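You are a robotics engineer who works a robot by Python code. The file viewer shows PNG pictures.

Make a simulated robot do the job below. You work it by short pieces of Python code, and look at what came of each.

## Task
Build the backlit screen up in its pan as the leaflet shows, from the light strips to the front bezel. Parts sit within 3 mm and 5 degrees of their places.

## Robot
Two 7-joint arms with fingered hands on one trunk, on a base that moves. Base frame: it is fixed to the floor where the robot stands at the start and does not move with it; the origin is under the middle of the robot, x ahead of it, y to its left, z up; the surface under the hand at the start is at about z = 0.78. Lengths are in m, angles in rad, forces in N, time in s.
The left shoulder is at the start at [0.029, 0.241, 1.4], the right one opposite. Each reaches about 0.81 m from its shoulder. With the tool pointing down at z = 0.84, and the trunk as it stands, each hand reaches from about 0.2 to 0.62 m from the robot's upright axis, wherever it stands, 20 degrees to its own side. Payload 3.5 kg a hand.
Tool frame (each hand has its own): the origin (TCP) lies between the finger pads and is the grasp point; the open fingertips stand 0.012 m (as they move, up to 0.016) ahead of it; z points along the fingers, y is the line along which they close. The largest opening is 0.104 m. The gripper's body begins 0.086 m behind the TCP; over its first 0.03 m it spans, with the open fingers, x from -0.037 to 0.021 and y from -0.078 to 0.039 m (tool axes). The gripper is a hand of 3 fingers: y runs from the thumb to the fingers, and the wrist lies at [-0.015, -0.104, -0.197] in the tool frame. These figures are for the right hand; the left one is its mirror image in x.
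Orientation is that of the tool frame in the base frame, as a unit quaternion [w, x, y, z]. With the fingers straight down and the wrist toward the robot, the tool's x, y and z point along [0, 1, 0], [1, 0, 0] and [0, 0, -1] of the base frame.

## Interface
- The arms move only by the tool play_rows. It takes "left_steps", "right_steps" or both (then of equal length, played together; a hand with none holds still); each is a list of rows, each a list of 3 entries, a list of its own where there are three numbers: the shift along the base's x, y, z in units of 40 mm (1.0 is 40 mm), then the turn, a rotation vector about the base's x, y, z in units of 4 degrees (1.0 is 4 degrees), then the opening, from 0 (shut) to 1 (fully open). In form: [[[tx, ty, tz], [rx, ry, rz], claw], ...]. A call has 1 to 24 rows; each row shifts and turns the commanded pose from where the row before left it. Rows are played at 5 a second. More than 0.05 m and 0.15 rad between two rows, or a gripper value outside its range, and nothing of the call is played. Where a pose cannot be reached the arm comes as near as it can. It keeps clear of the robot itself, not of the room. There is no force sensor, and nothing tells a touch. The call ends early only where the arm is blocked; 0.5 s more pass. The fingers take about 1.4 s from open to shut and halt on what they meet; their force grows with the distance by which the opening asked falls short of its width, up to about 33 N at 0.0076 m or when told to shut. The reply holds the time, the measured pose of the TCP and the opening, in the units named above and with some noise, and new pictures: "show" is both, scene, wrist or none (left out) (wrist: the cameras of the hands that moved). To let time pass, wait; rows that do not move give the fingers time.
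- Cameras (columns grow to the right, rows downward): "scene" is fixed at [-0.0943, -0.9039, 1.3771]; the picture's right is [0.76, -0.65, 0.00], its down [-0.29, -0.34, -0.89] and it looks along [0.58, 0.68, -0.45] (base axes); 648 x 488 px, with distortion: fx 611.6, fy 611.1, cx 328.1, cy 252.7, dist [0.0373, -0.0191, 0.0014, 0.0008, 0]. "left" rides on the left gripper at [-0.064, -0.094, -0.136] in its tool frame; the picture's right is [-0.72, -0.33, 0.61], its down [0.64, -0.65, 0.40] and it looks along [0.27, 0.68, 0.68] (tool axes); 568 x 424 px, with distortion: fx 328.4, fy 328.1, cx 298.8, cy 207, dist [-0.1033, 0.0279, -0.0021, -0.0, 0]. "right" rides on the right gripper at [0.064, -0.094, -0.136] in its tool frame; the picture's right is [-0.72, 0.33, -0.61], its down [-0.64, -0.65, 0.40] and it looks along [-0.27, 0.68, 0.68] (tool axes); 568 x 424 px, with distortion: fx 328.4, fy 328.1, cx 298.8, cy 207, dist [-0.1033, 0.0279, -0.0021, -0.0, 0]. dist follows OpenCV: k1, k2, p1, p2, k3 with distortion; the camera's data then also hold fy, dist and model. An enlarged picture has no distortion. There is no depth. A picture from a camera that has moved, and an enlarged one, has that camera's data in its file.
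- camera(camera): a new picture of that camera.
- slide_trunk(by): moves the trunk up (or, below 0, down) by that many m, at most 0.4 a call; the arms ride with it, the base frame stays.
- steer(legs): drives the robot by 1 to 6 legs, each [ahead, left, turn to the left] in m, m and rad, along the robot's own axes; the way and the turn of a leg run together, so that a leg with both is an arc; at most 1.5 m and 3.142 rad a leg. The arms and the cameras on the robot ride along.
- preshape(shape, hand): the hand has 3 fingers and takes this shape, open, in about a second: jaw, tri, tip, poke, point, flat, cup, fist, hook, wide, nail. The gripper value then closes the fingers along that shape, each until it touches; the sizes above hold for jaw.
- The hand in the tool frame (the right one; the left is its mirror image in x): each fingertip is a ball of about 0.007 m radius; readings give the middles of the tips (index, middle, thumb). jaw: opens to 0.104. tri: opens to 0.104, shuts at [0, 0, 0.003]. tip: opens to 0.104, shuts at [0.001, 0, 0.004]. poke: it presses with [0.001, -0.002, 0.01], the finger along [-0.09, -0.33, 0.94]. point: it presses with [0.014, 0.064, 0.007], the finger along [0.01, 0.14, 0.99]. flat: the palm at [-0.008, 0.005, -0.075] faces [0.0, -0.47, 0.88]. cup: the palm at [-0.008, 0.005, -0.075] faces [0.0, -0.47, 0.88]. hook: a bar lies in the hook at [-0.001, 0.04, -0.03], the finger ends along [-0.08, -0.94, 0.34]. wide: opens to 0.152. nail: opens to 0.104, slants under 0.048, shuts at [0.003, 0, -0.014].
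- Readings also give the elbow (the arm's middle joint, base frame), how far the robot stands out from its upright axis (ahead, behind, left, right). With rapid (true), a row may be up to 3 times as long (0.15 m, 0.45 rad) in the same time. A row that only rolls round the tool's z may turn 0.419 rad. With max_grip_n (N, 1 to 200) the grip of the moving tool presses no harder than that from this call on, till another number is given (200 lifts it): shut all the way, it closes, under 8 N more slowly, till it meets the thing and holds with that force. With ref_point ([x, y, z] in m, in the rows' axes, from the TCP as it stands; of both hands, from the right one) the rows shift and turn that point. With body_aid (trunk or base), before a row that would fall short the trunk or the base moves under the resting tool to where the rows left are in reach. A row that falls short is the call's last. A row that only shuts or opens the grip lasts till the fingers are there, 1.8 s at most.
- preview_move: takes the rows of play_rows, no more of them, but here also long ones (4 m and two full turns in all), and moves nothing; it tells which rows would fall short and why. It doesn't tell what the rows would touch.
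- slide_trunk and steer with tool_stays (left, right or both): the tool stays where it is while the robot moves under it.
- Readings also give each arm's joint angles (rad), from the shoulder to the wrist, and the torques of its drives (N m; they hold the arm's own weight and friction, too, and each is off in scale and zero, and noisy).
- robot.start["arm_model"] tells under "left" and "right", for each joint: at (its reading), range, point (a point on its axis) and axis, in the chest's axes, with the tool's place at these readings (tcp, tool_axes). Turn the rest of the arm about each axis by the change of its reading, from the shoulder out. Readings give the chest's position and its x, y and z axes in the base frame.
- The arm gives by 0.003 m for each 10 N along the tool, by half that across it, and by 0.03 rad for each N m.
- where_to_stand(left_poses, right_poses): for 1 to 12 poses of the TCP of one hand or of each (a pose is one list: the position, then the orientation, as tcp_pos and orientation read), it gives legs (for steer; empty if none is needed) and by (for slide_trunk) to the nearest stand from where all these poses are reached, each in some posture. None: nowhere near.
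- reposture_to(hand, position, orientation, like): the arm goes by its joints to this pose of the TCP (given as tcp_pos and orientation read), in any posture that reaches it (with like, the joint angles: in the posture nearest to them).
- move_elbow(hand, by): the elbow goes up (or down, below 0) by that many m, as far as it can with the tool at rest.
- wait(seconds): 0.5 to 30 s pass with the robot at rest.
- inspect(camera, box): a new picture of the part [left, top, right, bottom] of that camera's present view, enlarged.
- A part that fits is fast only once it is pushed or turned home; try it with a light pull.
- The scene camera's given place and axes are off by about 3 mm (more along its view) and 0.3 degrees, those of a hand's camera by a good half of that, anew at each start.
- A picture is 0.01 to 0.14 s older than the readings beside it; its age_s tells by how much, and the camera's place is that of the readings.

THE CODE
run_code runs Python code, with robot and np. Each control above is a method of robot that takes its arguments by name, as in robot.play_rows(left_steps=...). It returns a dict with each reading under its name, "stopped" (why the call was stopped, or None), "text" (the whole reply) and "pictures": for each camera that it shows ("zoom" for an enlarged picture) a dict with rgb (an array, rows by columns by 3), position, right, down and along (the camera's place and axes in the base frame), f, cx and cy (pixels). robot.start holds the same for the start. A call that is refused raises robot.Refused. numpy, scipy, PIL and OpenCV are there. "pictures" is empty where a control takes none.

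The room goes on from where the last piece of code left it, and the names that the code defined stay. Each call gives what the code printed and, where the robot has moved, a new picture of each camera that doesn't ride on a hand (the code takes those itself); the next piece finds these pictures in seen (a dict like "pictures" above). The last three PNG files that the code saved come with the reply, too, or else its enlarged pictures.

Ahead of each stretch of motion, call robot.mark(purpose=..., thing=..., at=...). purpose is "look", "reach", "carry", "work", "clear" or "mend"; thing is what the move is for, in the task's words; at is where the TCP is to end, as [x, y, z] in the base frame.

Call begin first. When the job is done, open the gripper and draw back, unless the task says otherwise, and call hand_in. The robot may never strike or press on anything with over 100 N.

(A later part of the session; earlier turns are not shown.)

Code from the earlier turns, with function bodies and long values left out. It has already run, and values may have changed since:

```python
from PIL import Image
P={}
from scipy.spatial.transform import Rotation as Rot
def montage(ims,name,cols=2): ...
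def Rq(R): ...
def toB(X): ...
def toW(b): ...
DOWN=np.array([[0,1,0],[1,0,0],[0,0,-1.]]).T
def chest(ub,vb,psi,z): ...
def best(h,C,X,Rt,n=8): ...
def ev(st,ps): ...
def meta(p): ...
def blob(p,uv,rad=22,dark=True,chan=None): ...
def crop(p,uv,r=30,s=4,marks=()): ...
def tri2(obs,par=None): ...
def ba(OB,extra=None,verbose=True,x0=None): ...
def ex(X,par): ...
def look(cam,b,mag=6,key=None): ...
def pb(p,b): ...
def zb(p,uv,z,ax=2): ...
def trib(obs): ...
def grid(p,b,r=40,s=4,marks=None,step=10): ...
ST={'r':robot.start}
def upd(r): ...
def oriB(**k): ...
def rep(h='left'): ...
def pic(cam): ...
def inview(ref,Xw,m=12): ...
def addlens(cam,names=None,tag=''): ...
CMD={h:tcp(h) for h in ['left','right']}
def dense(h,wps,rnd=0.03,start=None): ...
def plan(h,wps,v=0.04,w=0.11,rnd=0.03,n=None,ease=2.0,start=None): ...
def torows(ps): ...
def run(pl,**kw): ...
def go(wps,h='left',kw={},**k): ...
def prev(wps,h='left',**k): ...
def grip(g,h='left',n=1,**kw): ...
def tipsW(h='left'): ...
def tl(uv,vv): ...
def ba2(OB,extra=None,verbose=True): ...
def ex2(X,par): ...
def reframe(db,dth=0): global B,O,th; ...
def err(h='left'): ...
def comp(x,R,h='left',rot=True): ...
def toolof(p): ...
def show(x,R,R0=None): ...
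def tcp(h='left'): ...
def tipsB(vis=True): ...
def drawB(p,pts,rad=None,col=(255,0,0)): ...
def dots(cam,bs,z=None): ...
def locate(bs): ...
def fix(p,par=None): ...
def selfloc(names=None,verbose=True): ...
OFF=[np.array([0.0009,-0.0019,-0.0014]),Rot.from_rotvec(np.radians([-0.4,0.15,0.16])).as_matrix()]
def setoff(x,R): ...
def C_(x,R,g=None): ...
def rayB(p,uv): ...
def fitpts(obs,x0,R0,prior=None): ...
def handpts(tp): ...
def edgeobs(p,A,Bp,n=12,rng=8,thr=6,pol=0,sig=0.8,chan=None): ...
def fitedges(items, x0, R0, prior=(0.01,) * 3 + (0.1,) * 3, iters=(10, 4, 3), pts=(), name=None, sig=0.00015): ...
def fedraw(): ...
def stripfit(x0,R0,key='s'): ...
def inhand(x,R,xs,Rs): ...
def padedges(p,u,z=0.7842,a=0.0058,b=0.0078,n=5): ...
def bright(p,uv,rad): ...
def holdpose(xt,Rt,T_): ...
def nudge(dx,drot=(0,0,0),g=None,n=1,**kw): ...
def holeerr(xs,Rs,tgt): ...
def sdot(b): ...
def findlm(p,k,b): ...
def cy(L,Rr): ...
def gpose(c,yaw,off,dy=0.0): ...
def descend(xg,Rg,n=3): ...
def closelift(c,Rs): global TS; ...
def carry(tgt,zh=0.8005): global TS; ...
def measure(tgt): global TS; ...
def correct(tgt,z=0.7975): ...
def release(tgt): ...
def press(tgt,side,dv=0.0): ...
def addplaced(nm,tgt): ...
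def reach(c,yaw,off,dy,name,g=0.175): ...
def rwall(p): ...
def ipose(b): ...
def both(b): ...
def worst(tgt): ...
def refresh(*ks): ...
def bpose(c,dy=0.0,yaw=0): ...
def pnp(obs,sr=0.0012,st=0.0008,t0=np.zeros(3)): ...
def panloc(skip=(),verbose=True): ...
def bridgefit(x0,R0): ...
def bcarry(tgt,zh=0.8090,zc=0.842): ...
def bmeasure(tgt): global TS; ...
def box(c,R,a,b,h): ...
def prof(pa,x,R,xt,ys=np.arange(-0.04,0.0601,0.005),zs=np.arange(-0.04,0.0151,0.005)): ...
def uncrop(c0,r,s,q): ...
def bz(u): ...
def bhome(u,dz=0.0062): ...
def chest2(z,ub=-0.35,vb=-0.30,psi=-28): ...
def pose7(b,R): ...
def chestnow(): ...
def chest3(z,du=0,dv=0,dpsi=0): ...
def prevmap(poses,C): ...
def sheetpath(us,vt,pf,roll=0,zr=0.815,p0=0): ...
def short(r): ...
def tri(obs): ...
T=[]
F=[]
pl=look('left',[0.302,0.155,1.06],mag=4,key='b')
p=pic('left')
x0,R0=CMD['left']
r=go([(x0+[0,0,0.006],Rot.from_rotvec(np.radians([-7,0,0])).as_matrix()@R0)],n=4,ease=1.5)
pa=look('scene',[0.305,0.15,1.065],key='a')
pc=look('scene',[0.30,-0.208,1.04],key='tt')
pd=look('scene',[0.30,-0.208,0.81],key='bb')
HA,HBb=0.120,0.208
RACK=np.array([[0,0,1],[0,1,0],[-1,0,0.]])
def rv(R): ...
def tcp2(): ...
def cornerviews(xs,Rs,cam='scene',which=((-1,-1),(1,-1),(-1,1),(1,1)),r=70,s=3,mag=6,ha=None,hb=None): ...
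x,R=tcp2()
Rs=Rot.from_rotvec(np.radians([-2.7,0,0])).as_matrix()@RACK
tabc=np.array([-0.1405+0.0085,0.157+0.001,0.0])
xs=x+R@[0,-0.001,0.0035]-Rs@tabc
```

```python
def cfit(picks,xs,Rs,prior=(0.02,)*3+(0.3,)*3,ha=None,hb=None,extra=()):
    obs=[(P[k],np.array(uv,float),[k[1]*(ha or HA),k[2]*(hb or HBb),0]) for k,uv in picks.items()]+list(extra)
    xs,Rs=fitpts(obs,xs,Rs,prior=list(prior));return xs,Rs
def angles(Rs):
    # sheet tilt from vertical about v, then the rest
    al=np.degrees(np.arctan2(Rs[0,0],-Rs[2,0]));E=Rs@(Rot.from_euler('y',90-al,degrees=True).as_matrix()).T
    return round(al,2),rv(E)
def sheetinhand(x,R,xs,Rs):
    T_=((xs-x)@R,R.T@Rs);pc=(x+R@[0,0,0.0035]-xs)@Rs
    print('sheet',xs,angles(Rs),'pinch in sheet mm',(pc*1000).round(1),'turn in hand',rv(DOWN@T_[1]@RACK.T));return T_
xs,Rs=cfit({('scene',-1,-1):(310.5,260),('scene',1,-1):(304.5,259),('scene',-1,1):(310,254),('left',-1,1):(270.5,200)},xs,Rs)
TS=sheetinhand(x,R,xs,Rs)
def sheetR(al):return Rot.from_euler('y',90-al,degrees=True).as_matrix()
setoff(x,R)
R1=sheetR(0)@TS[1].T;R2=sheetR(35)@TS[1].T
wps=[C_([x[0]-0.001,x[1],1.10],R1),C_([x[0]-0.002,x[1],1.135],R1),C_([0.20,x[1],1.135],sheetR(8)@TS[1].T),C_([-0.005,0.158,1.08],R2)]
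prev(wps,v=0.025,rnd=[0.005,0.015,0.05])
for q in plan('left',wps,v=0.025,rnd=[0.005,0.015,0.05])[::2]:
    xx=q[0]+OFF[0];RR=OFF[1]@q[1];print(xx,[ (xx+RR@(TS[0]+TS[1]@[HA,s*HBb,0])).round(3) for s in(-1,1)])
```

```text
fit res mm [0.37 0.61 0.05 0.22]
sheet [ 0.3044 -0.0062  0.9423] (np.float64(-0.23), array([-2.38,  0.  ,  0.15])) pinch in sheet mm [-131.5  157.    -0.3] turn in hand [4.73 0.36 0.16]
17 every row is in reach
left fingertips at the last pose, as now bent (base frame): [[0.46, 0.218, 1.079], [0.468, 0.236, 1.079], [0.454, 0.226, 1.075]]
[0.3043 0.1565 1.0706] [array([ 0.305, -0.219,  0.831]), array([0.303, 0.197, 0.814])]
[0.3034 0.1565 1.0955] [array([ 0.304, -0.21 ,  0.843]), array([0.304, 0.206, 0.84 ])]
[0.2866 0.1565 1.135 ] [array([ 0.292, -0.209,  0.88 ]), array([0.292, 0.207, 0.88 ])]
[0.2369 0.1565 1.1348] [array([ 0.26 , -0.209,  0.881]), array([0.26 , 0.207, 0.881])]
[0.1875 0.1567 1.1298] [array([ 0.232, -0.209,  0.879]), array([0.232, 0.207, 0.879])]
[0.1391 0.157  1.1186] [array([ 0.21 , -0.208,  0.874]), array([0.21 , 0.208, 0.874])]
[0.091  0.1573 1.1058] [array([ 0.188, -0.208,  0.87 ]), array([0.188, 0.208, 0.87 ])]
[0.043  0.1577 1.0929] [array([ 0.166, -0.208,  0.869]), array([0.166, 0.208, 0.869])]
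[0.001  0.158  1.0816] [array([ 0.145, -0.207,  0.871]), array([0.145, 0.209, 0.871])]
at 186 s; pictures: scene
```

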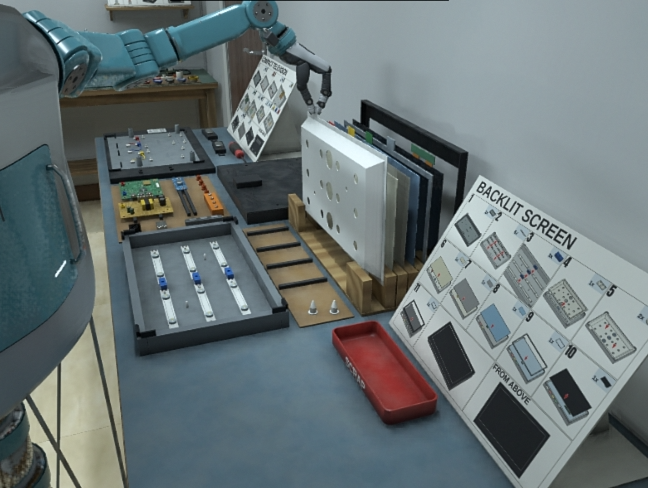

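```python
r=go(wps,v=0.025,rnd=[0.005,0.015,0.05]);print(r['left_fingertips'],r['left_joint torques'])
x,R=tcp2();xs,Rs=x+R@TS[0],R@TS[1]
montage(cornerviews(xs,Rs,r=105,s=2,mag=4)+cornerviews(xs,Rs,'left',((-1,1),(1,1)),r=100,s=2,mag=3),'m1.png',cols=3)
p=pic('left');Image.fromarray(p['rgb']).resize((1136,848),Image.LANCZOS).save('l.png')
```

```text
left rows 17 t 189.7 at [-0.0039  0.158   1.0802] err mm [ 4.18  0.45 -0.51] deg [-0.11  0.34  0.19] w 0.0 q [-0.36  0.14  2.    2.22  1.63 -1.55 -0.54]
[[-0.0059, 0.0039, 0.0041], [0.0127, 0.0053, 0.0025], [0.0009, -0.0069, 0.0024]] [-5.44, 6.34, 1.96, 2.65, 0.58, 0.65, 0.21]
at 190 s; pictures: scene, m1.png, l.png
```

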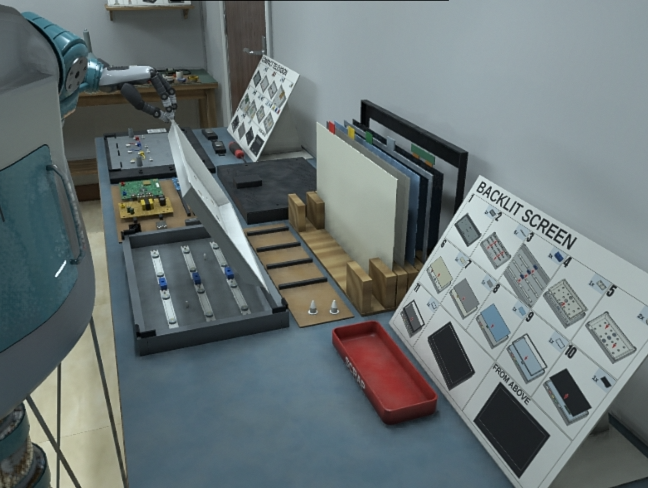

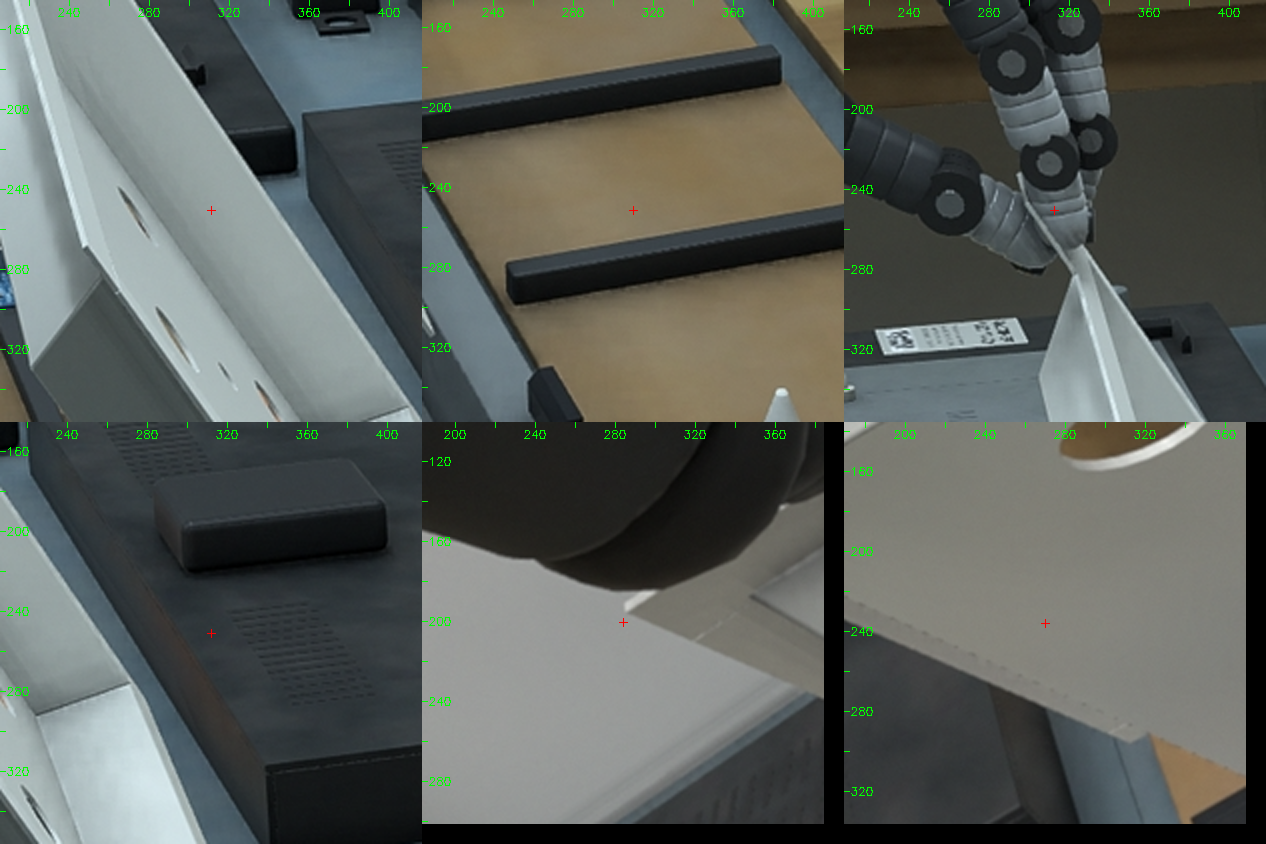

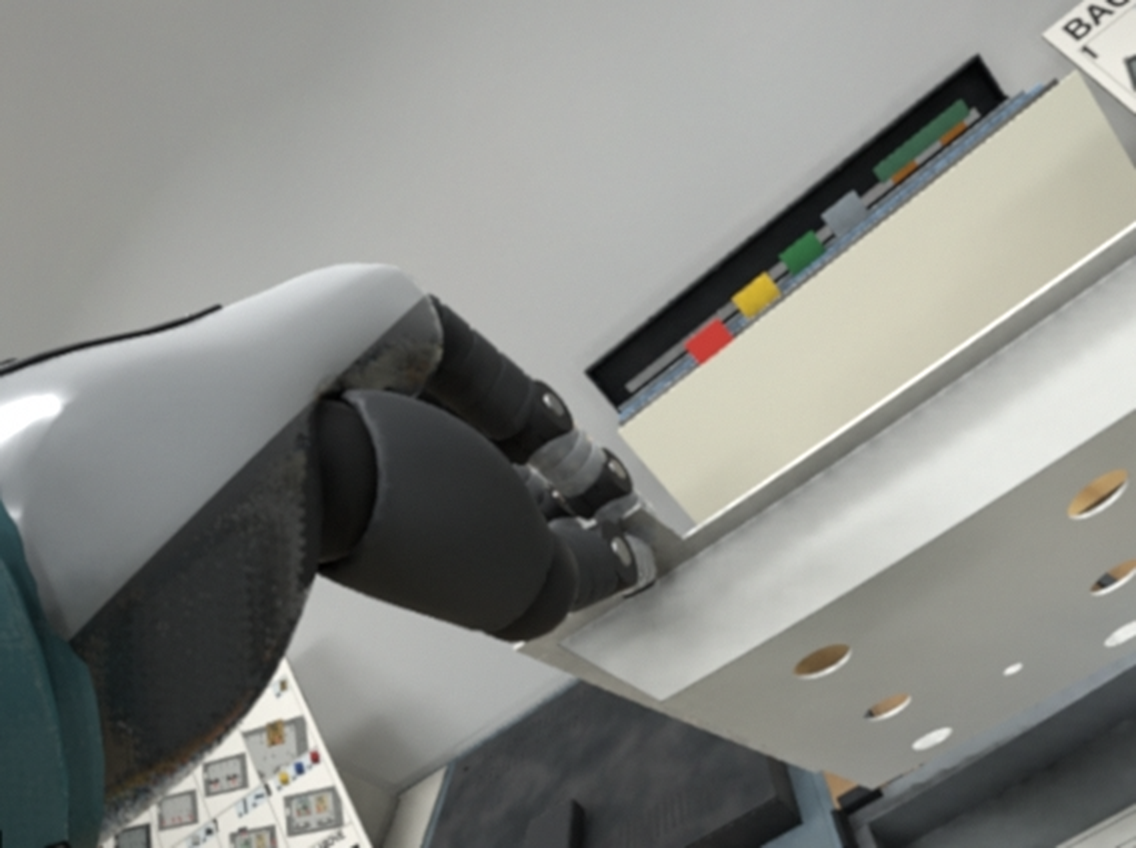

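```python
xs,Rs=cfit({('scene',-1,-1):(248.5,268.5),('scene',1,1):(271,277),('left',-1,1):(285,195),('left',1,1):(312,295.5)},xs,Rs)
TS=sheetinhand(x,R,xs,Rs)
def corners(xs,Rs):
    for sa,sb in((-1,-1),(1,-1),(-1,1),(1,1)):print((sa,sb),xs+Rs@[sa*HA,sb*HBb,0])
corners(xs,Rs)
montage(cornerviews(xs,Rs)+cornerviews(xs,Rs,'left',((-1,1),(1,1)),r=100,s=2,mag=4),'m1.png',cols=3)
pa=look('scene',[0.06,-0.1,0.88],mag=2.5,key='a');Image.fromarray(pa['rgb']).resize((1296,976),Image.LANCZOS).save('m2.png')
```

```text
fit res mm [0.17 0.38 0.42 0.53]
sheet [ 0.0475 -0.0031  0.9631] (np.float64(28.66), array([ 0.83, -0.01, -2.73])) pinch in sheet mm [-126.1  160.5    3.3] turn in hand [ 4.02  6.43 -2.36]
(-1, -1) [-0.0199 -0.2096  1.0654]
(1, -1) [ 0.0952 -0.2121  0.8548]
(-1, 1) [-0.0002  0.2059  1.0714]
(1, 1) [0.115  0.2034 0.8608]
at 190 s; pictures: m1.png, m2.png
```

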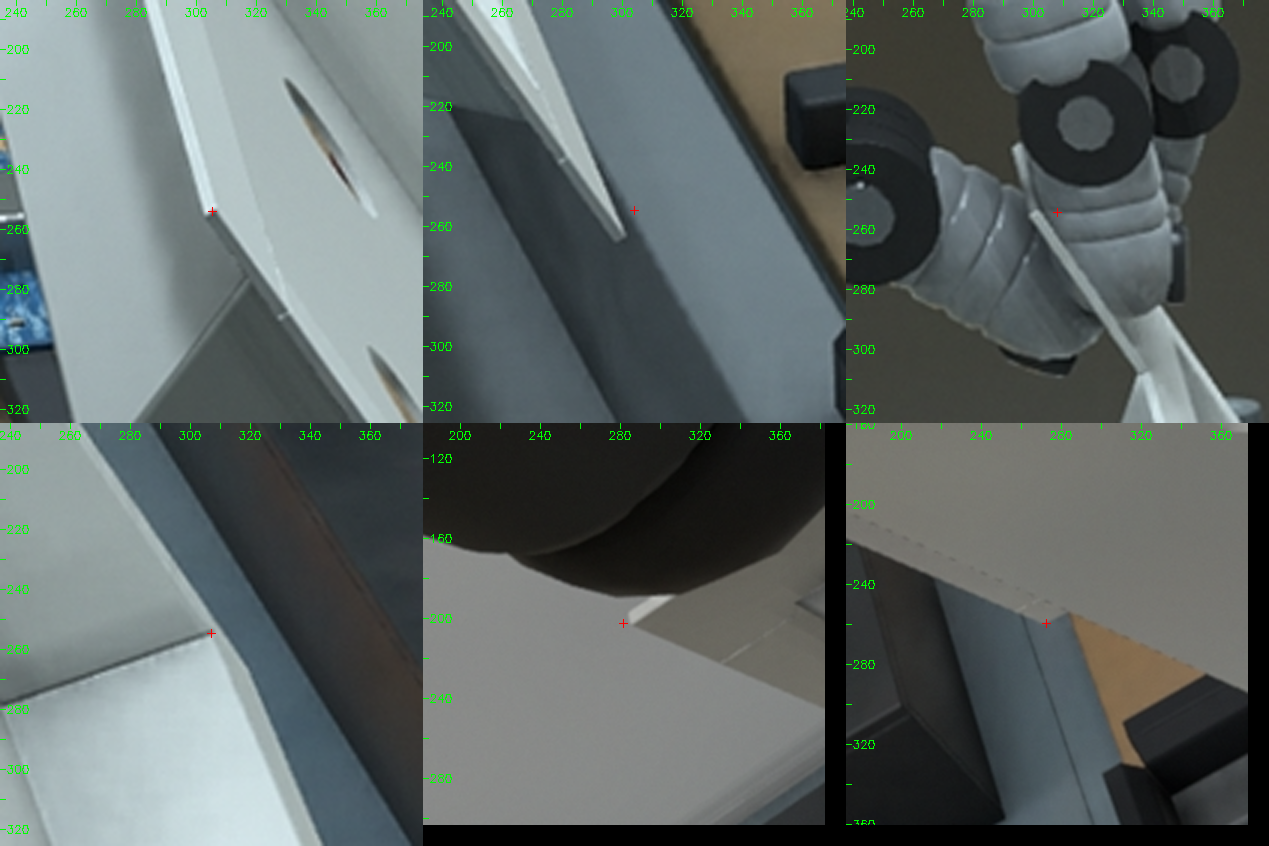

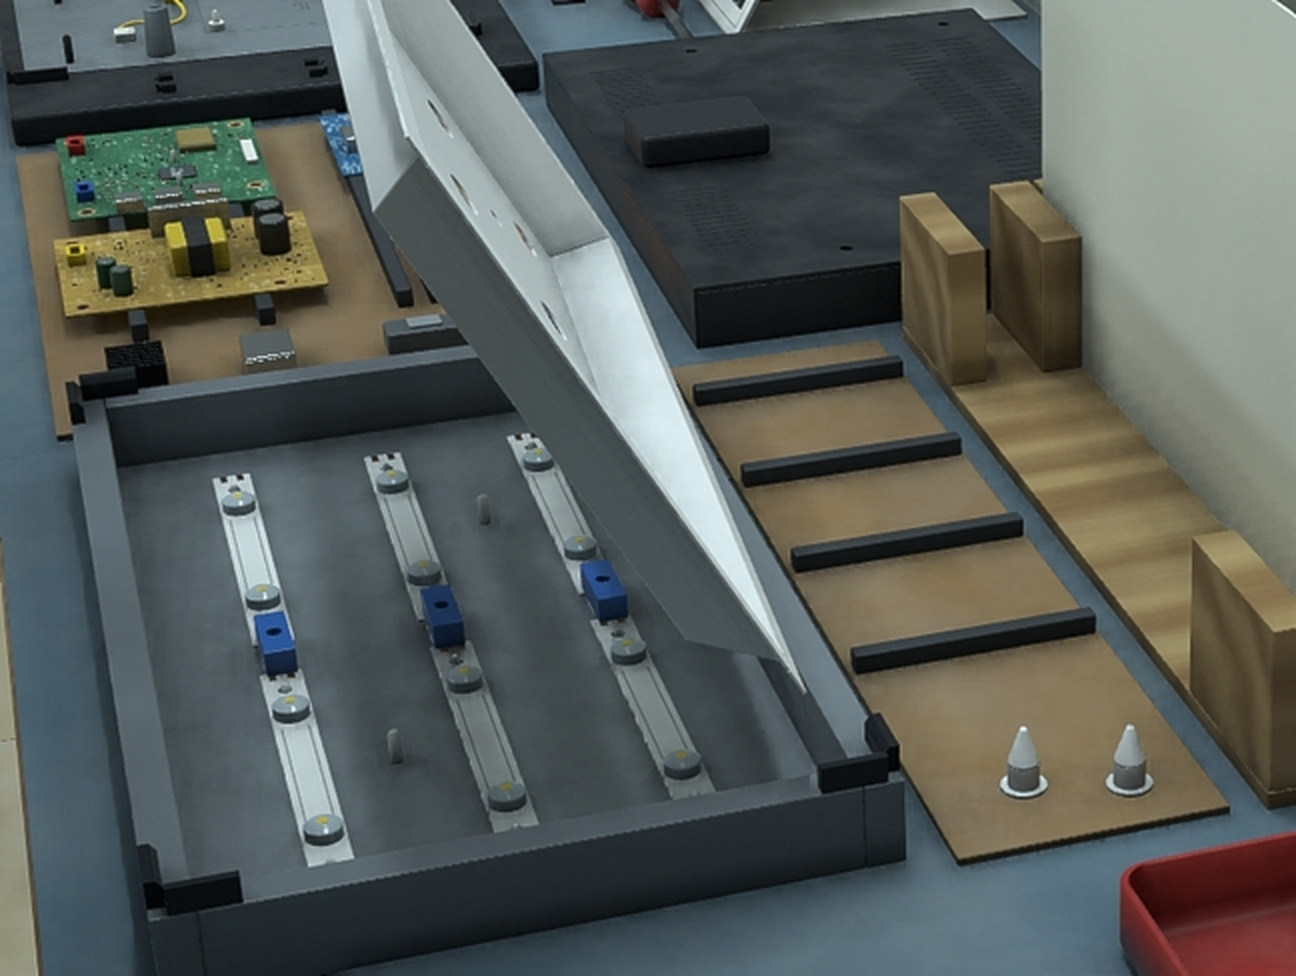

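```python
xs,Rs=cfit({('scene',-1,-1):(305,255.5),('scene',1,-1):(298.5,265.5),('scene',1,1):(317.5,269),('left',-1,1):(285,202.5),('left',1,1):(270,259)},xs,Rs)
TS=sheetinhand(x,R,xs,Rs);corners(xs,Rs)
pa=look('scene',[0.112,-0.205,0.82],key='a');pl=look('left',[0.112,0.205,0.82],mag=6,key='b')
G=[[0.1214,-0.209,0.8137],[0.1214,-0.209,0.8235],[0.127,-0.215,0.8137],[0.112,-0.2,0.8137],[0.112,-0.2,0.783]]
GL=[[g[0],-g[1],g[2]] for g in G]
montage([grid(pa,[0.112,-0.205,0.82],80,4,marks=[pb(pa,g) for g in G]),grid(pl,[0.112,0.205,0.82],160,2,marks=[pb(pl,g) for g in GL],step=20)],'m1.png')
```

```text
fit res mm [0.63 0.78 1.55 0.48 1.21]
sheet [0.0504 0.0002 0.9592] (np.float64(27.88), array([ 0.58, -0.04, -3.64])) pinch in sheet mm [-132.6  155.6   -0.8] turn in hand [ 3.35  7.22 -2.99]
(-1, -1) [-0.019  -0.2049  1.0631]
(1, -1) [ 0.0932 -0.2099  0.851 ]
(-1, 1) [0.0075 0.2102 1.0674]
(1, 1) [0.1197 0.2053 0.8553]
at 190 s; pictures: m1.png
```

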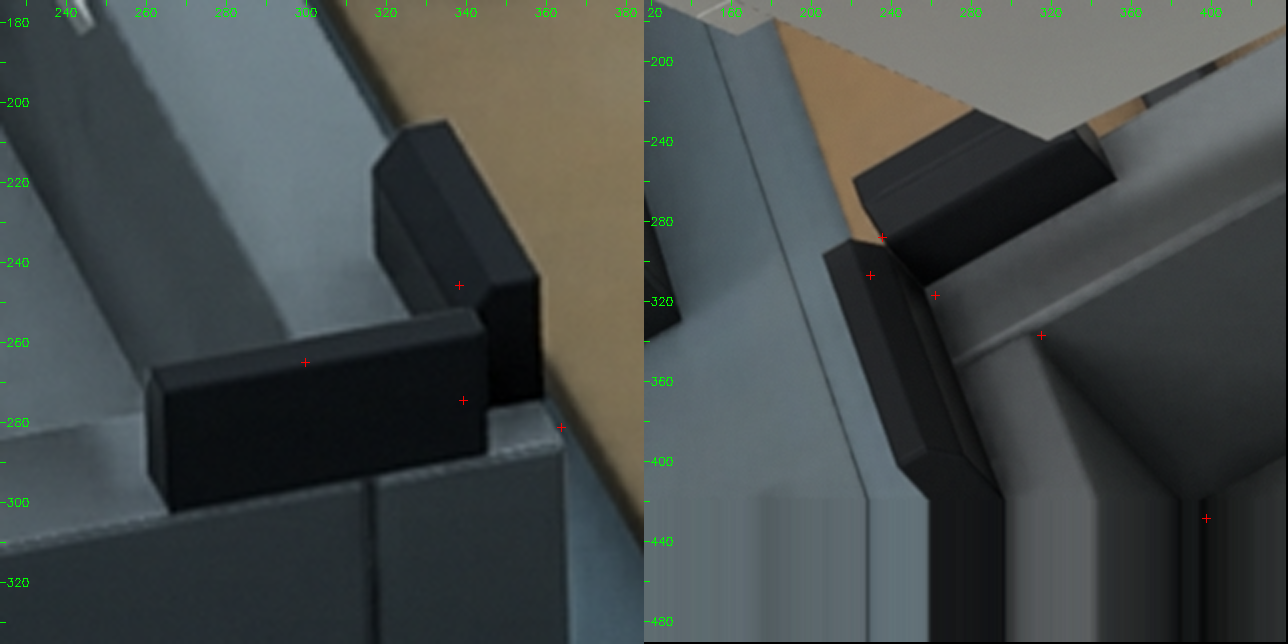

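```python
def handfor(al,edge,turn,pin,E=np.eye(3)):
    Rs_=E@sheetR(al);xs_=np.array(edge)-Rs_@[HA,0,0]
    T1=DOWN.T@Rot.from_rotvec(np.radians(turn)).as_matrix()@RACK;Rh=Rs_@T1.T
    return xs_+Rs_@np.array(pin)-Rh@[0,0,0.0035],Rh,xs_,Rs_
pin=(x+R@[0,0,0.0035]-xs)@Rs;setoff(x,R)
turn=np.array([2.6,10.5,-4.5])
xh,Rh,xs1,Rs1=handfor(45,[0.114,0,0.831],turn,pin)
wps=[C_(xh,Rh)]
rest=[C_(*handfor(al,[0.1205,0,0.8137],t_,pin)[:2]) for al,t_ in[(52,(2,8,-2)),(65,(2,-2,0)),(78,(2,-11,0)),(90,(2,-20,0))]]
prev(wps+rest,v=0.02)
r=go(wps,v=0.018,w=0.07);print(r['left_fingertips'])
x,R=tcp2();xs,Rs=xs1+(x-xh),Rs1
montage(cornerviews(xs,Rs,which=((-1,-1),(1,-1),(1,1)))+cornerviews(xs,Rs,'left',((-1,1),(1,1)),r=100,s=2,mag=4),'m1.png',cols=3)
```

```text
18 every row is in reach
left fingertips at the last pose, as now bent (base frame): [[0.336, 0.261, 0.815], [0.343, 0.279, 0.817], [0.334, 0.27, 0.807]]
left rows 8 t 191.8 at [-0.0692  0.1552  1.0097] err mm [ 2.44  0.41 -1.57] deg [-0.21  0.05  0.01] w 0.0 q [ 0.02 -0.03  2.35  1.98  1.8  -1.76 -1.02]
[[-0.0051, 0.0029, 0.0029], [0.0078, 0.0054, 0.0045], [0.002, -0.0043, 0.001]]
at 192 s; pictures: scene, m1.png
```

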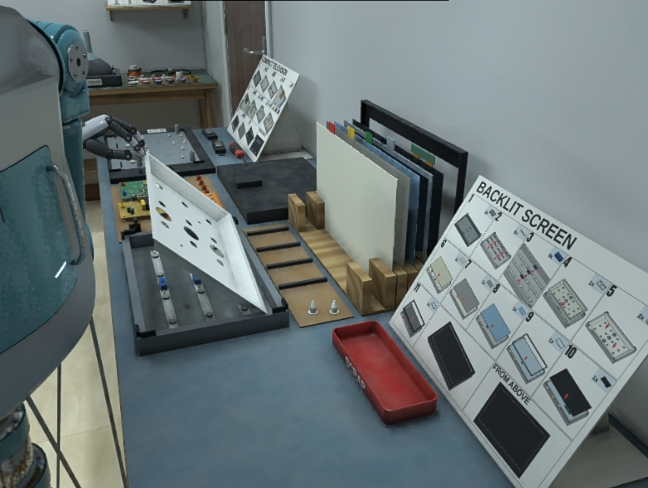

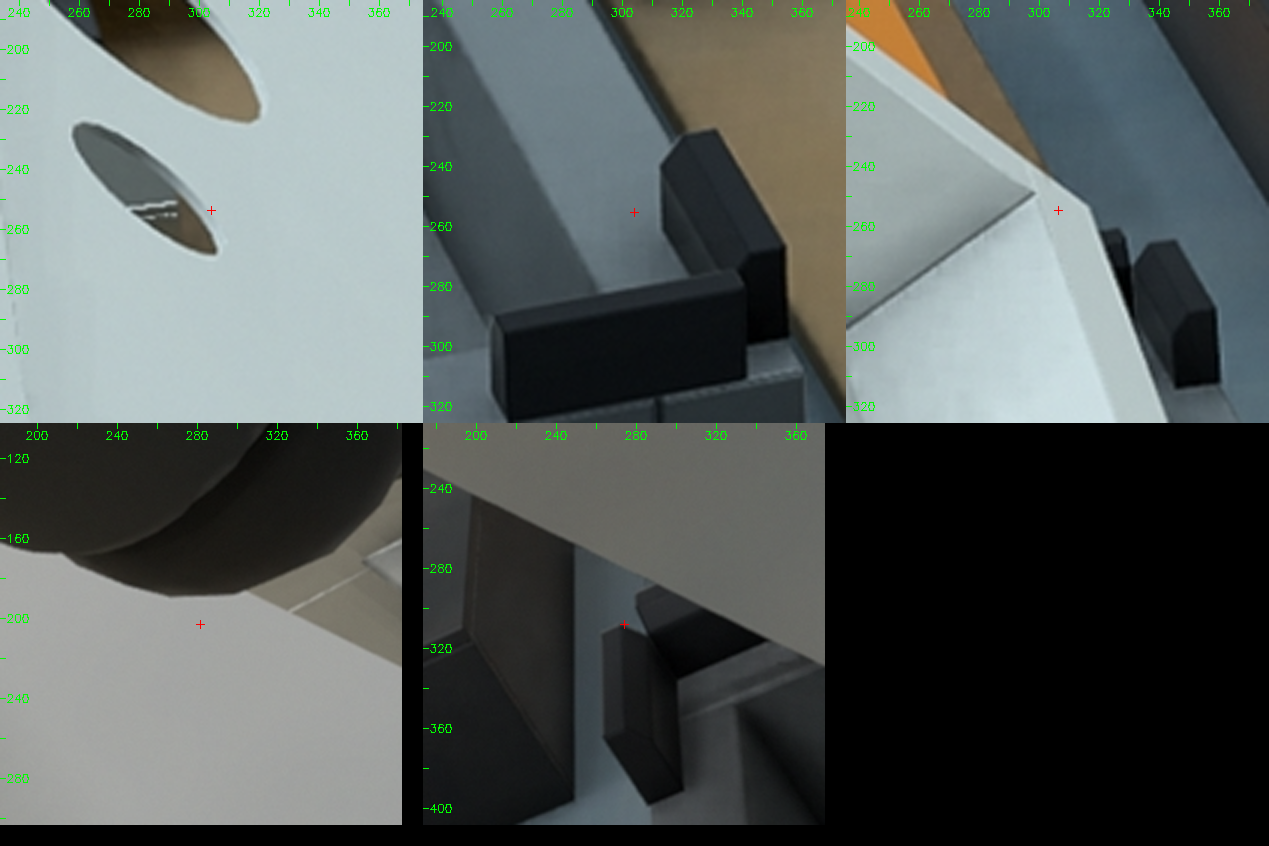

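```python
pa=look('scene',[0.0,-0.05,0.89],mag=2.3,key='a');Image.fromarray(pa['rgb']).resize((1296,976),Image.LANCZOS).save('m2.png')
pc=look('scene',[0.075,-0.2,0.82],key='c');pd=look('scene',x,key='d');pe=look('scene',[-0.09,-0.2,0.98],key='e',mag=4)
montage([grid(pc,[0.075,-0.2,0.82],100,3),grid(pd,x,100,3),grid(pe,[-0.09,-0.2,0.98],100,3),look('left',x,mag=4)['rgb']],'m1.png',cols=2)
p=pic('left');Image.fromarray(p['rgb']).resize((1136,848),Image.LANCZOS).save('l.png')
```

```text
at 192 s; pictures: m2.png, m1.png, l.png
```

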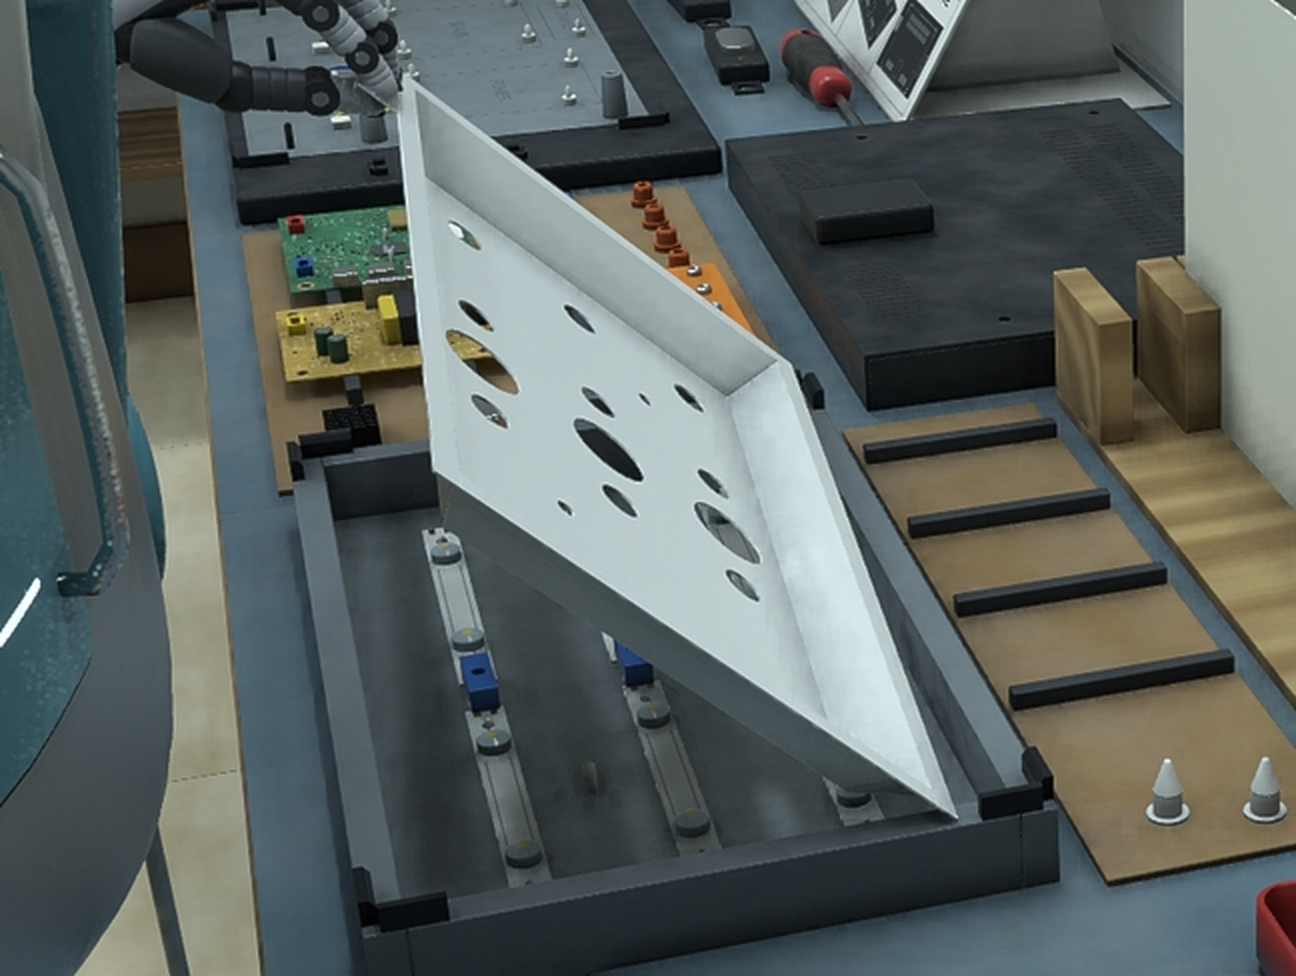

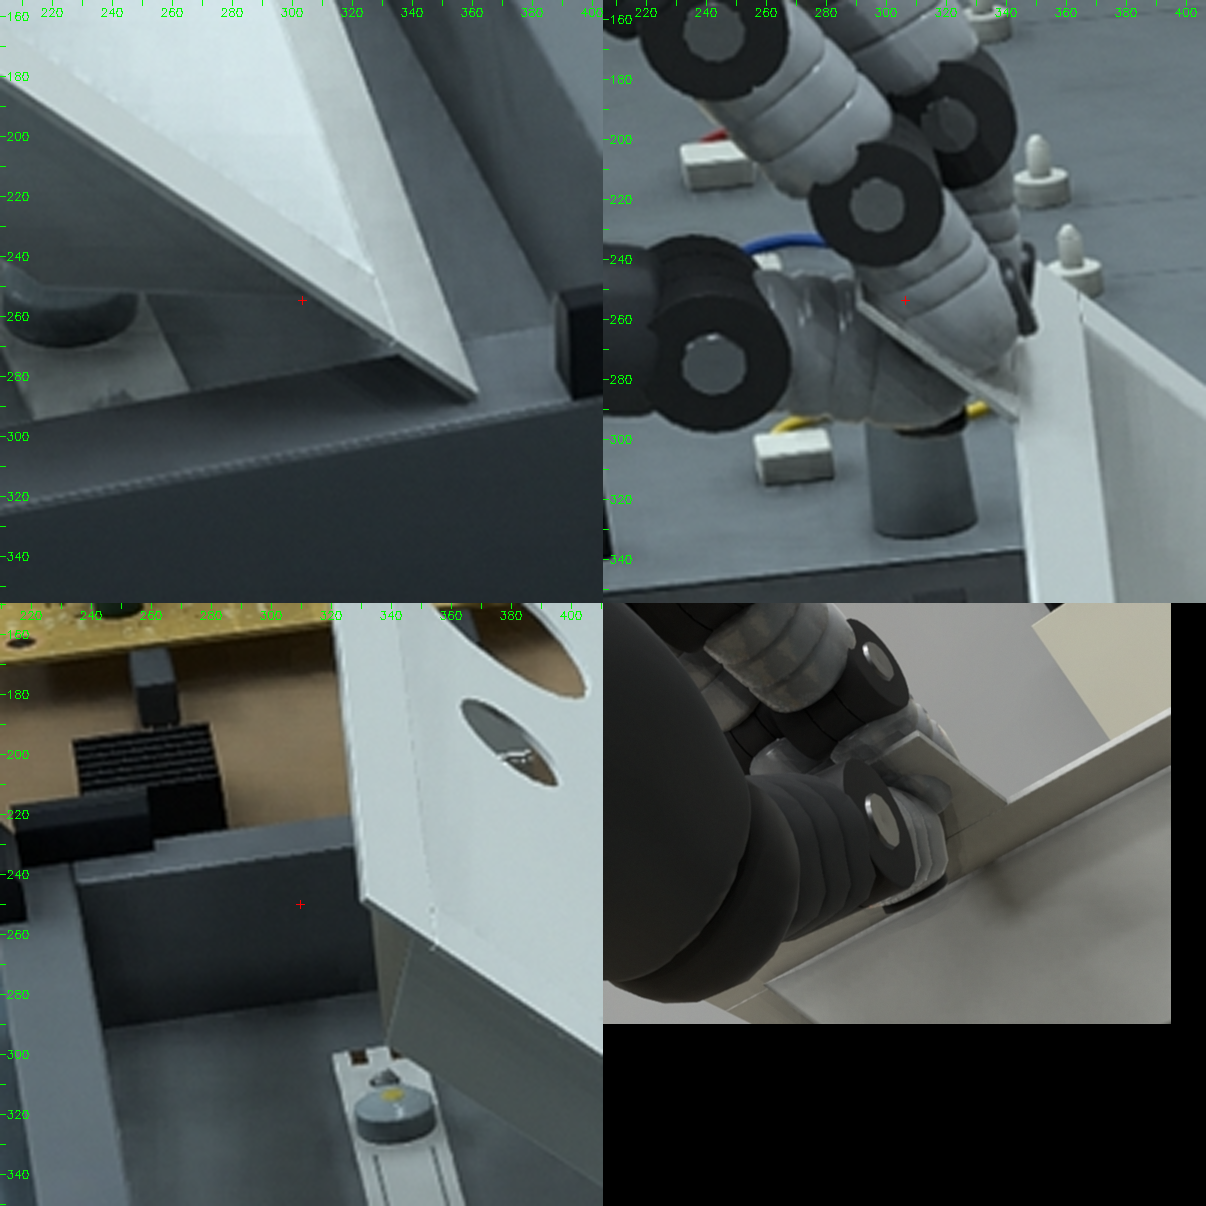

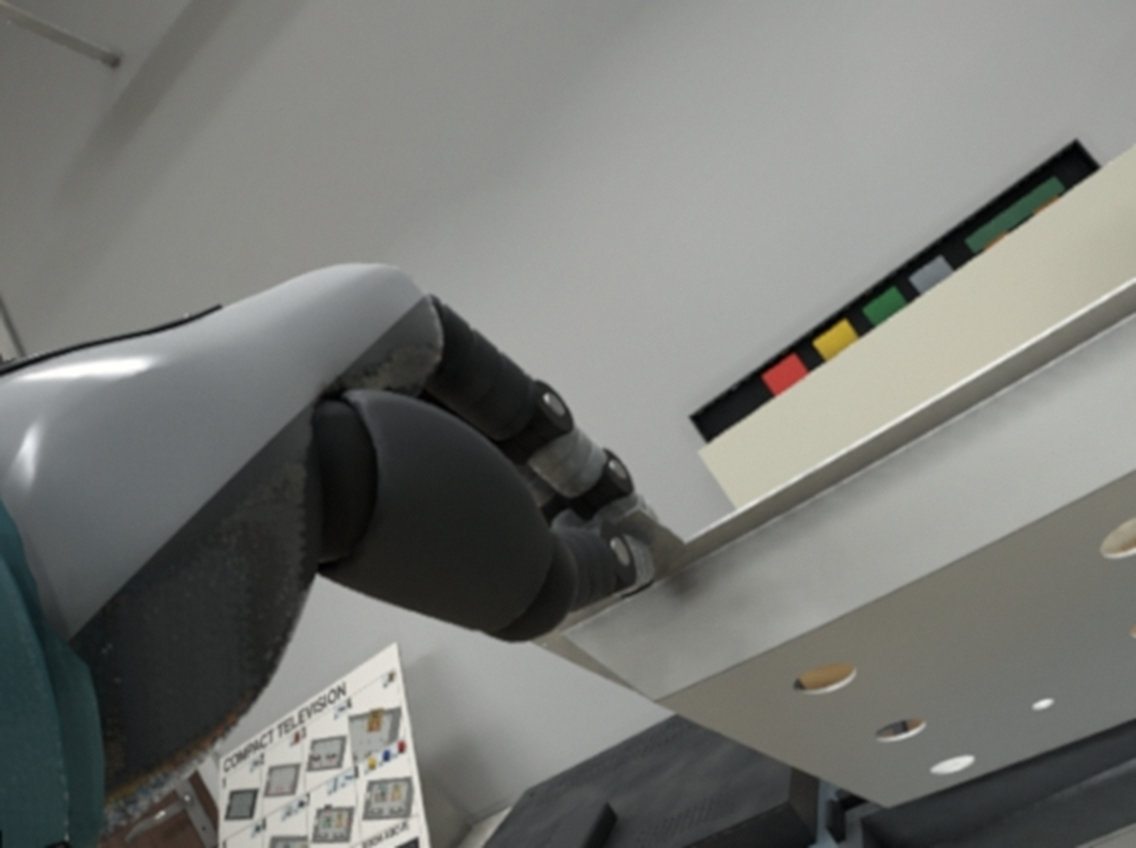

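```python
pl=look('left',x,mag=4,key='lt')
ex=[(P['c'],np.array([360.5,288.5]),[HA,-HBb,0]),(P['e'],np.array([330.5,250]),[-HA,-HBb,0]),(P[('scene',1,1)],np.array([317,253.]),[HA,HBb,0.001]),(P['d'],np.array([351,240.5]),[-HA,HBb,0.001]),(P['d'],np.array([344,294.]),[-HA,0.1443,0]),(P['lt'],np.array([407,203.]),[-HA,0.1443,0]),(P['lt'],np.array([315,133.]),[-0.1405,0.1443,0])]
xs,Rs=cfit({},xs,Rs,extra=ex);TS=sheetinhand(x,R,xs,Rs);corners(xs,Rs)
print(zb('c',(360.5,288.5),0.8137))
for t in r['left_fingertips']:print(((x+R@t-xs)@Rs*1000).round(1))
```

```text
fit res mm [0.75 0.65 0.74 3.89 1.24 1.37 2.1 ]
sheet [ 0.0165 -0.0035  0.9072] (np.float64(45.05), array([ 2.39, -0.04, -3.87])) pinch in sheet mm [-132.5  157.2    0.1] turn in hand [ 1.35 10.83 -8.77]
(-1, -1) [-0.0824 -0.2086  0.9833]
(1, -1) [ 0.0874 -0.213   0.8137]
(-1, 1) [-0.0544  0.2061  1.0006]
(1, 1) [0.1155 0.2017 0.8311]
[ 0.0881 -0.2135  0.8137]
[-133.8  152.6    3.6]
[-132.2  165.7    4.4]
[-134.1  158.5   -4.8]
at 192 s; pictures: 2979_zoom.png
```

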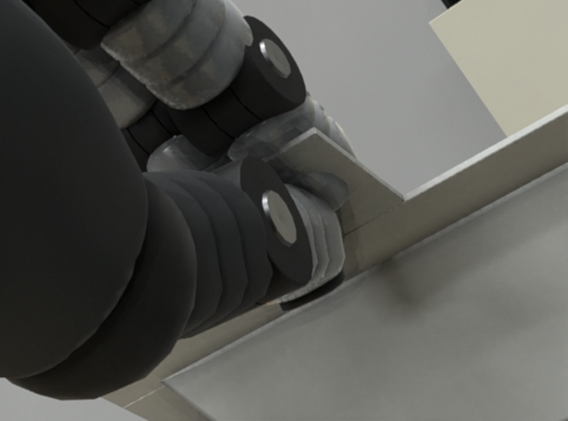

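```python
pin=np.array([-0.1325,0.157,0.0]);setoff(x,R)
def handfor2(al,corner,yaw,turn,pin,sb=1):
    E=Rot.from_euler('z',yaw,degrees=True).as_matrix();Rs_=E@sheetR(al)
    return handfor(al,np.array(corner)-Rs_@[0,sb*HBb,0],turn,pin,E)
xh,Rh,xs1,Rs1=handfor2(48,[0.1165,0.2080,0.8137],-4.2,[1.5,8,-6.5],pin);print(xh-x,rv(Rh@R.T));corners(xs1,Rs1)
r=go([C_(xh,Rh)],v=0.008,w=0.04,ease=1.5);print(r['left_fingertips'])
x,R=tcp2();xs,Rs=xs1+(x-xh),Rs1
montage(cornerviews(xs,Rs)+cornerviews(xs,Rs,'left',((-1,1),(1,1)),r=100,s=2,mag=4),'m1.png',cols=3)
```

```text
[-0.0078  0.0154 -0.0248] [-0.82 -0.1  -2.04]
(-1, -1) [-0.0918 -0.1938  0.9743]
(1, -1) [ 0.086  -0.2069  0.8137]
(-1, 1) [-0.0614  0.2211  0.9743]
(1, 1) [0.1165 0.208  0.8137]
left rows 6 t 193.3 at [-0.0774  0.1701  0.9855] err mm [ 2.15 -0.06 -1.06] deg [0.03 0.01 0.23] w 0.0 q [-0.05 -0.02  2.3   1.83  1.82 -1.76 -1.12]
[[-0.0051, 0.0029, 0.0029], [0.0108, 0.0062, 0.0047], [0.002, -0.0043, 0.001]]
at 193 s; pictures: scene, m1.png
```

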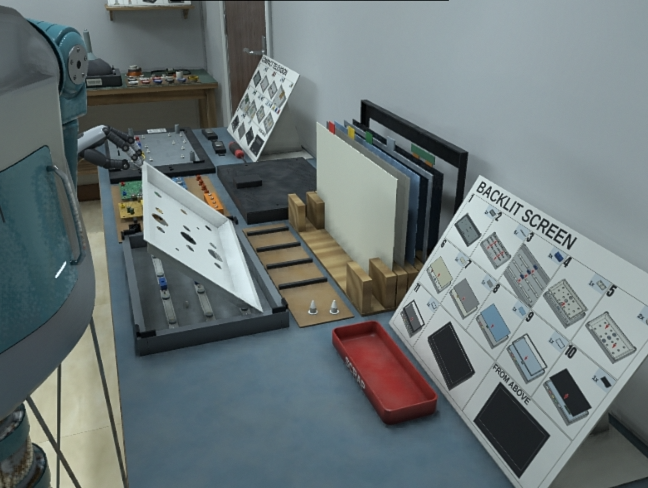

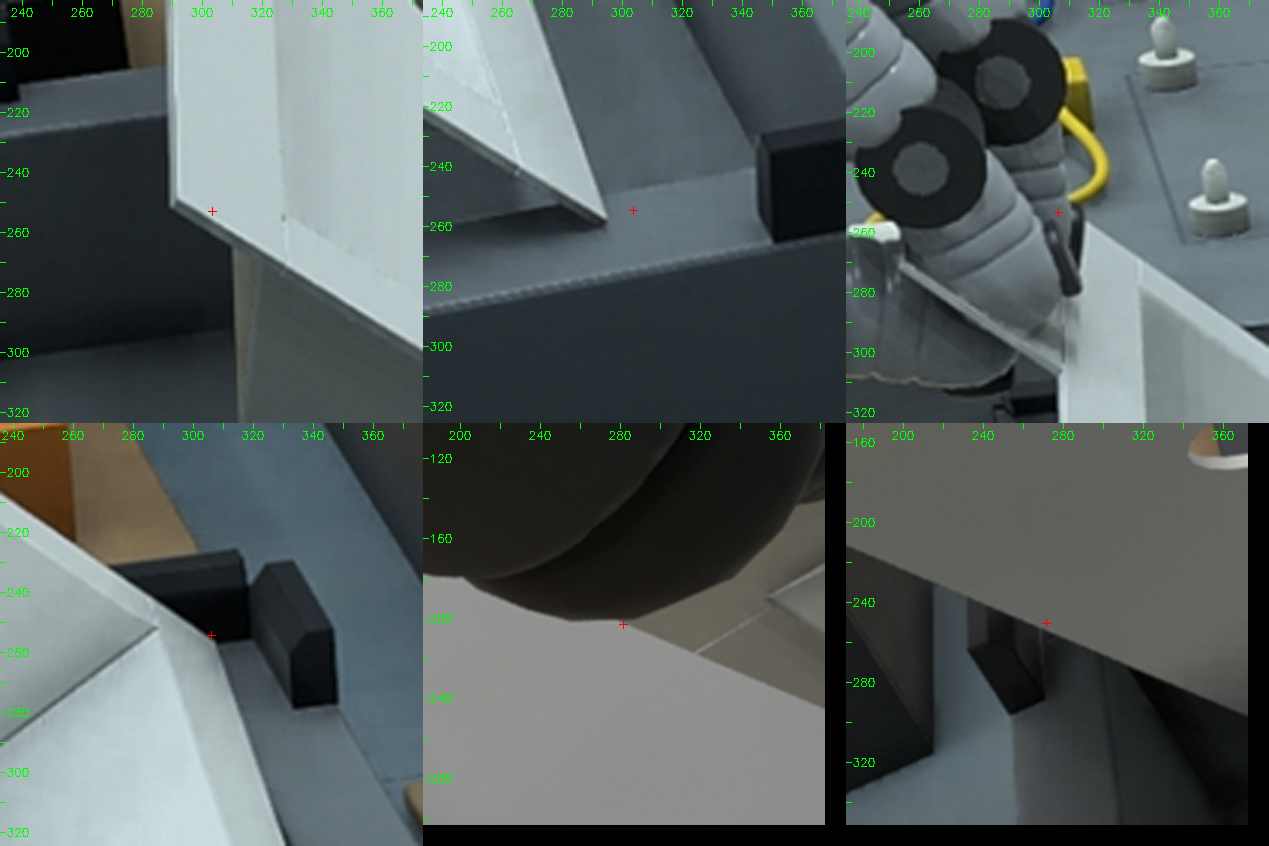

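```python
cr=zb(P[('scene',1,-1)],(293.3,260),0.8137);cl=zb(P[('scene',1,1)],(307,257.5),0.8144);print(cr,cl,np.linalg.norm(cr-cl))
print('guide L inner corner',zb(P[('scene',1,1)],(318.5,255.5),0.8137),zb(P[('scene',1,1)],(333,278.5),0.8137))
print('guide R end',zb(P[('scene',1,-1)],(345.5,255),0.8137),zb(P[('scene',1,-1)],(350.5,265),0.8137))
xs,Rs=cfit({('scene',-1,-1):(289.5,251.5),('scene',1,-1):(293.3,260),('scene',1,1):(306.5,259.5)},xs,Rs,extra=[(P[('scene',-1,1)],np.array([307.,307.]),[-HA,0.1443,0]),(P[('scene',-1,1)],np.array([253.,270.]),[-0.1405,0.1443,0])],prior=(0.001,0.001,0.0005,0.05,0.05,0.05))
TS=sheetinhand(x,R,xs,Rs);corners(xs,Rs)
```

```text
[ 0.0823 -0.2079  0.8137] [0.1157 0.2046 0.8144] 0.41383561768352606
guide L inner corner [0.1206 0.2066 0.8137] [0.1211 0.1829 0.8137]
guide R end [ 0.0972 -0.2104  0.8137] [ 0.0971 -0.2162  0.8137]
fit res mm [0.21 0.26 0.74 0.19 0.96]
sheet [0.0097 0.0039 0.8958] (np.float64(47.61), array([-0.13, -0.09, -4.62])) pinch in sheet mm [-131.2  159.3   -0.7] turn in hand [ 0.79  8.36 -6.61]
(-1, -1) [-0.0955 -0.1961  0.977 ]
(1, -1) [ 0.0814 -0.2107  0.8155]
(-1, 1) [-0.062   0.2186  0.9761]
(1, 1) [0.1149 0.2039 0.8146]
at 193 s; pictures: none, as the robot has not moved
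```

```python
pin=np.array([-0.1320,0.158,0.0]);setoff(x,R)
W=[handfor2(53,[0.1175,0.2072,0.8137],-2.2,[0.8,6.5,-6],pin),handfor2(59,[0.119,0.2076,0.8137],0,[0.8,3,-5],pin),handfor2(66,[0.120,0.2078,0.8137],0,[0,-1,-4],pin)]
for w in W:print(w[0],rv(w[1]@DOWN.T))
wps=[C_(w[0],w[1]) for w in W]
prev(wps+[C_(*handfor(al,[0.1205,0,0.8137],t_,pin)[:2]) for al,t_ in[(78,(0,-10,-3)),(90,(0,-19,-2))]],v=0.02)
r=go(wps,v=0.013,w=0.05,ease=1.5,rnd=0.01);print(r['left_fingertips'])
xh,Rh,xs1,Rs1=W[-1];x,R=tcp2();xs,Rs=xs1+(x-xh),Rs1
montage(cornerviews(xs,Rs)+cornerviews(xs,Rs,'left',((-1,1),(1,1)),r=100,s=2,mag=4),'m1.png',cols=3)
```

```text
[-0.0885  0.1651  0.9671] [ -4.69 -59.36   3.24]
[-0.1001  0.1576  0.9451] [ -3.32 -61.96   4.16]
[-0.1134  0.1578  0.9177] [ -2.3  -64.97   3.54]
12 every row is in reach
left fingertips at the last pose, as now bent (base frame): [[0.339, 0.263, 0.817], [0.346, 0.279, 0.819], [0.338, 0.272, 0.81]]
left rows 8 t 195.4 at [-0.1133  0.1579  0.918 ] err mm [ 2.07  0.85 -1.13] deg [-0.2  -0.21  0.41] w 0.0 q [ 0.04 -0.03  2.48  1.52  1.85 -1.94 -1.44]
[[-0.0051, 0.0029, 0.0029], [0.0113, 0.0055, 0.0037], [0.001, -0.0062, 0.0023]]
at 195 s; pictures: scene, m1.png
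```

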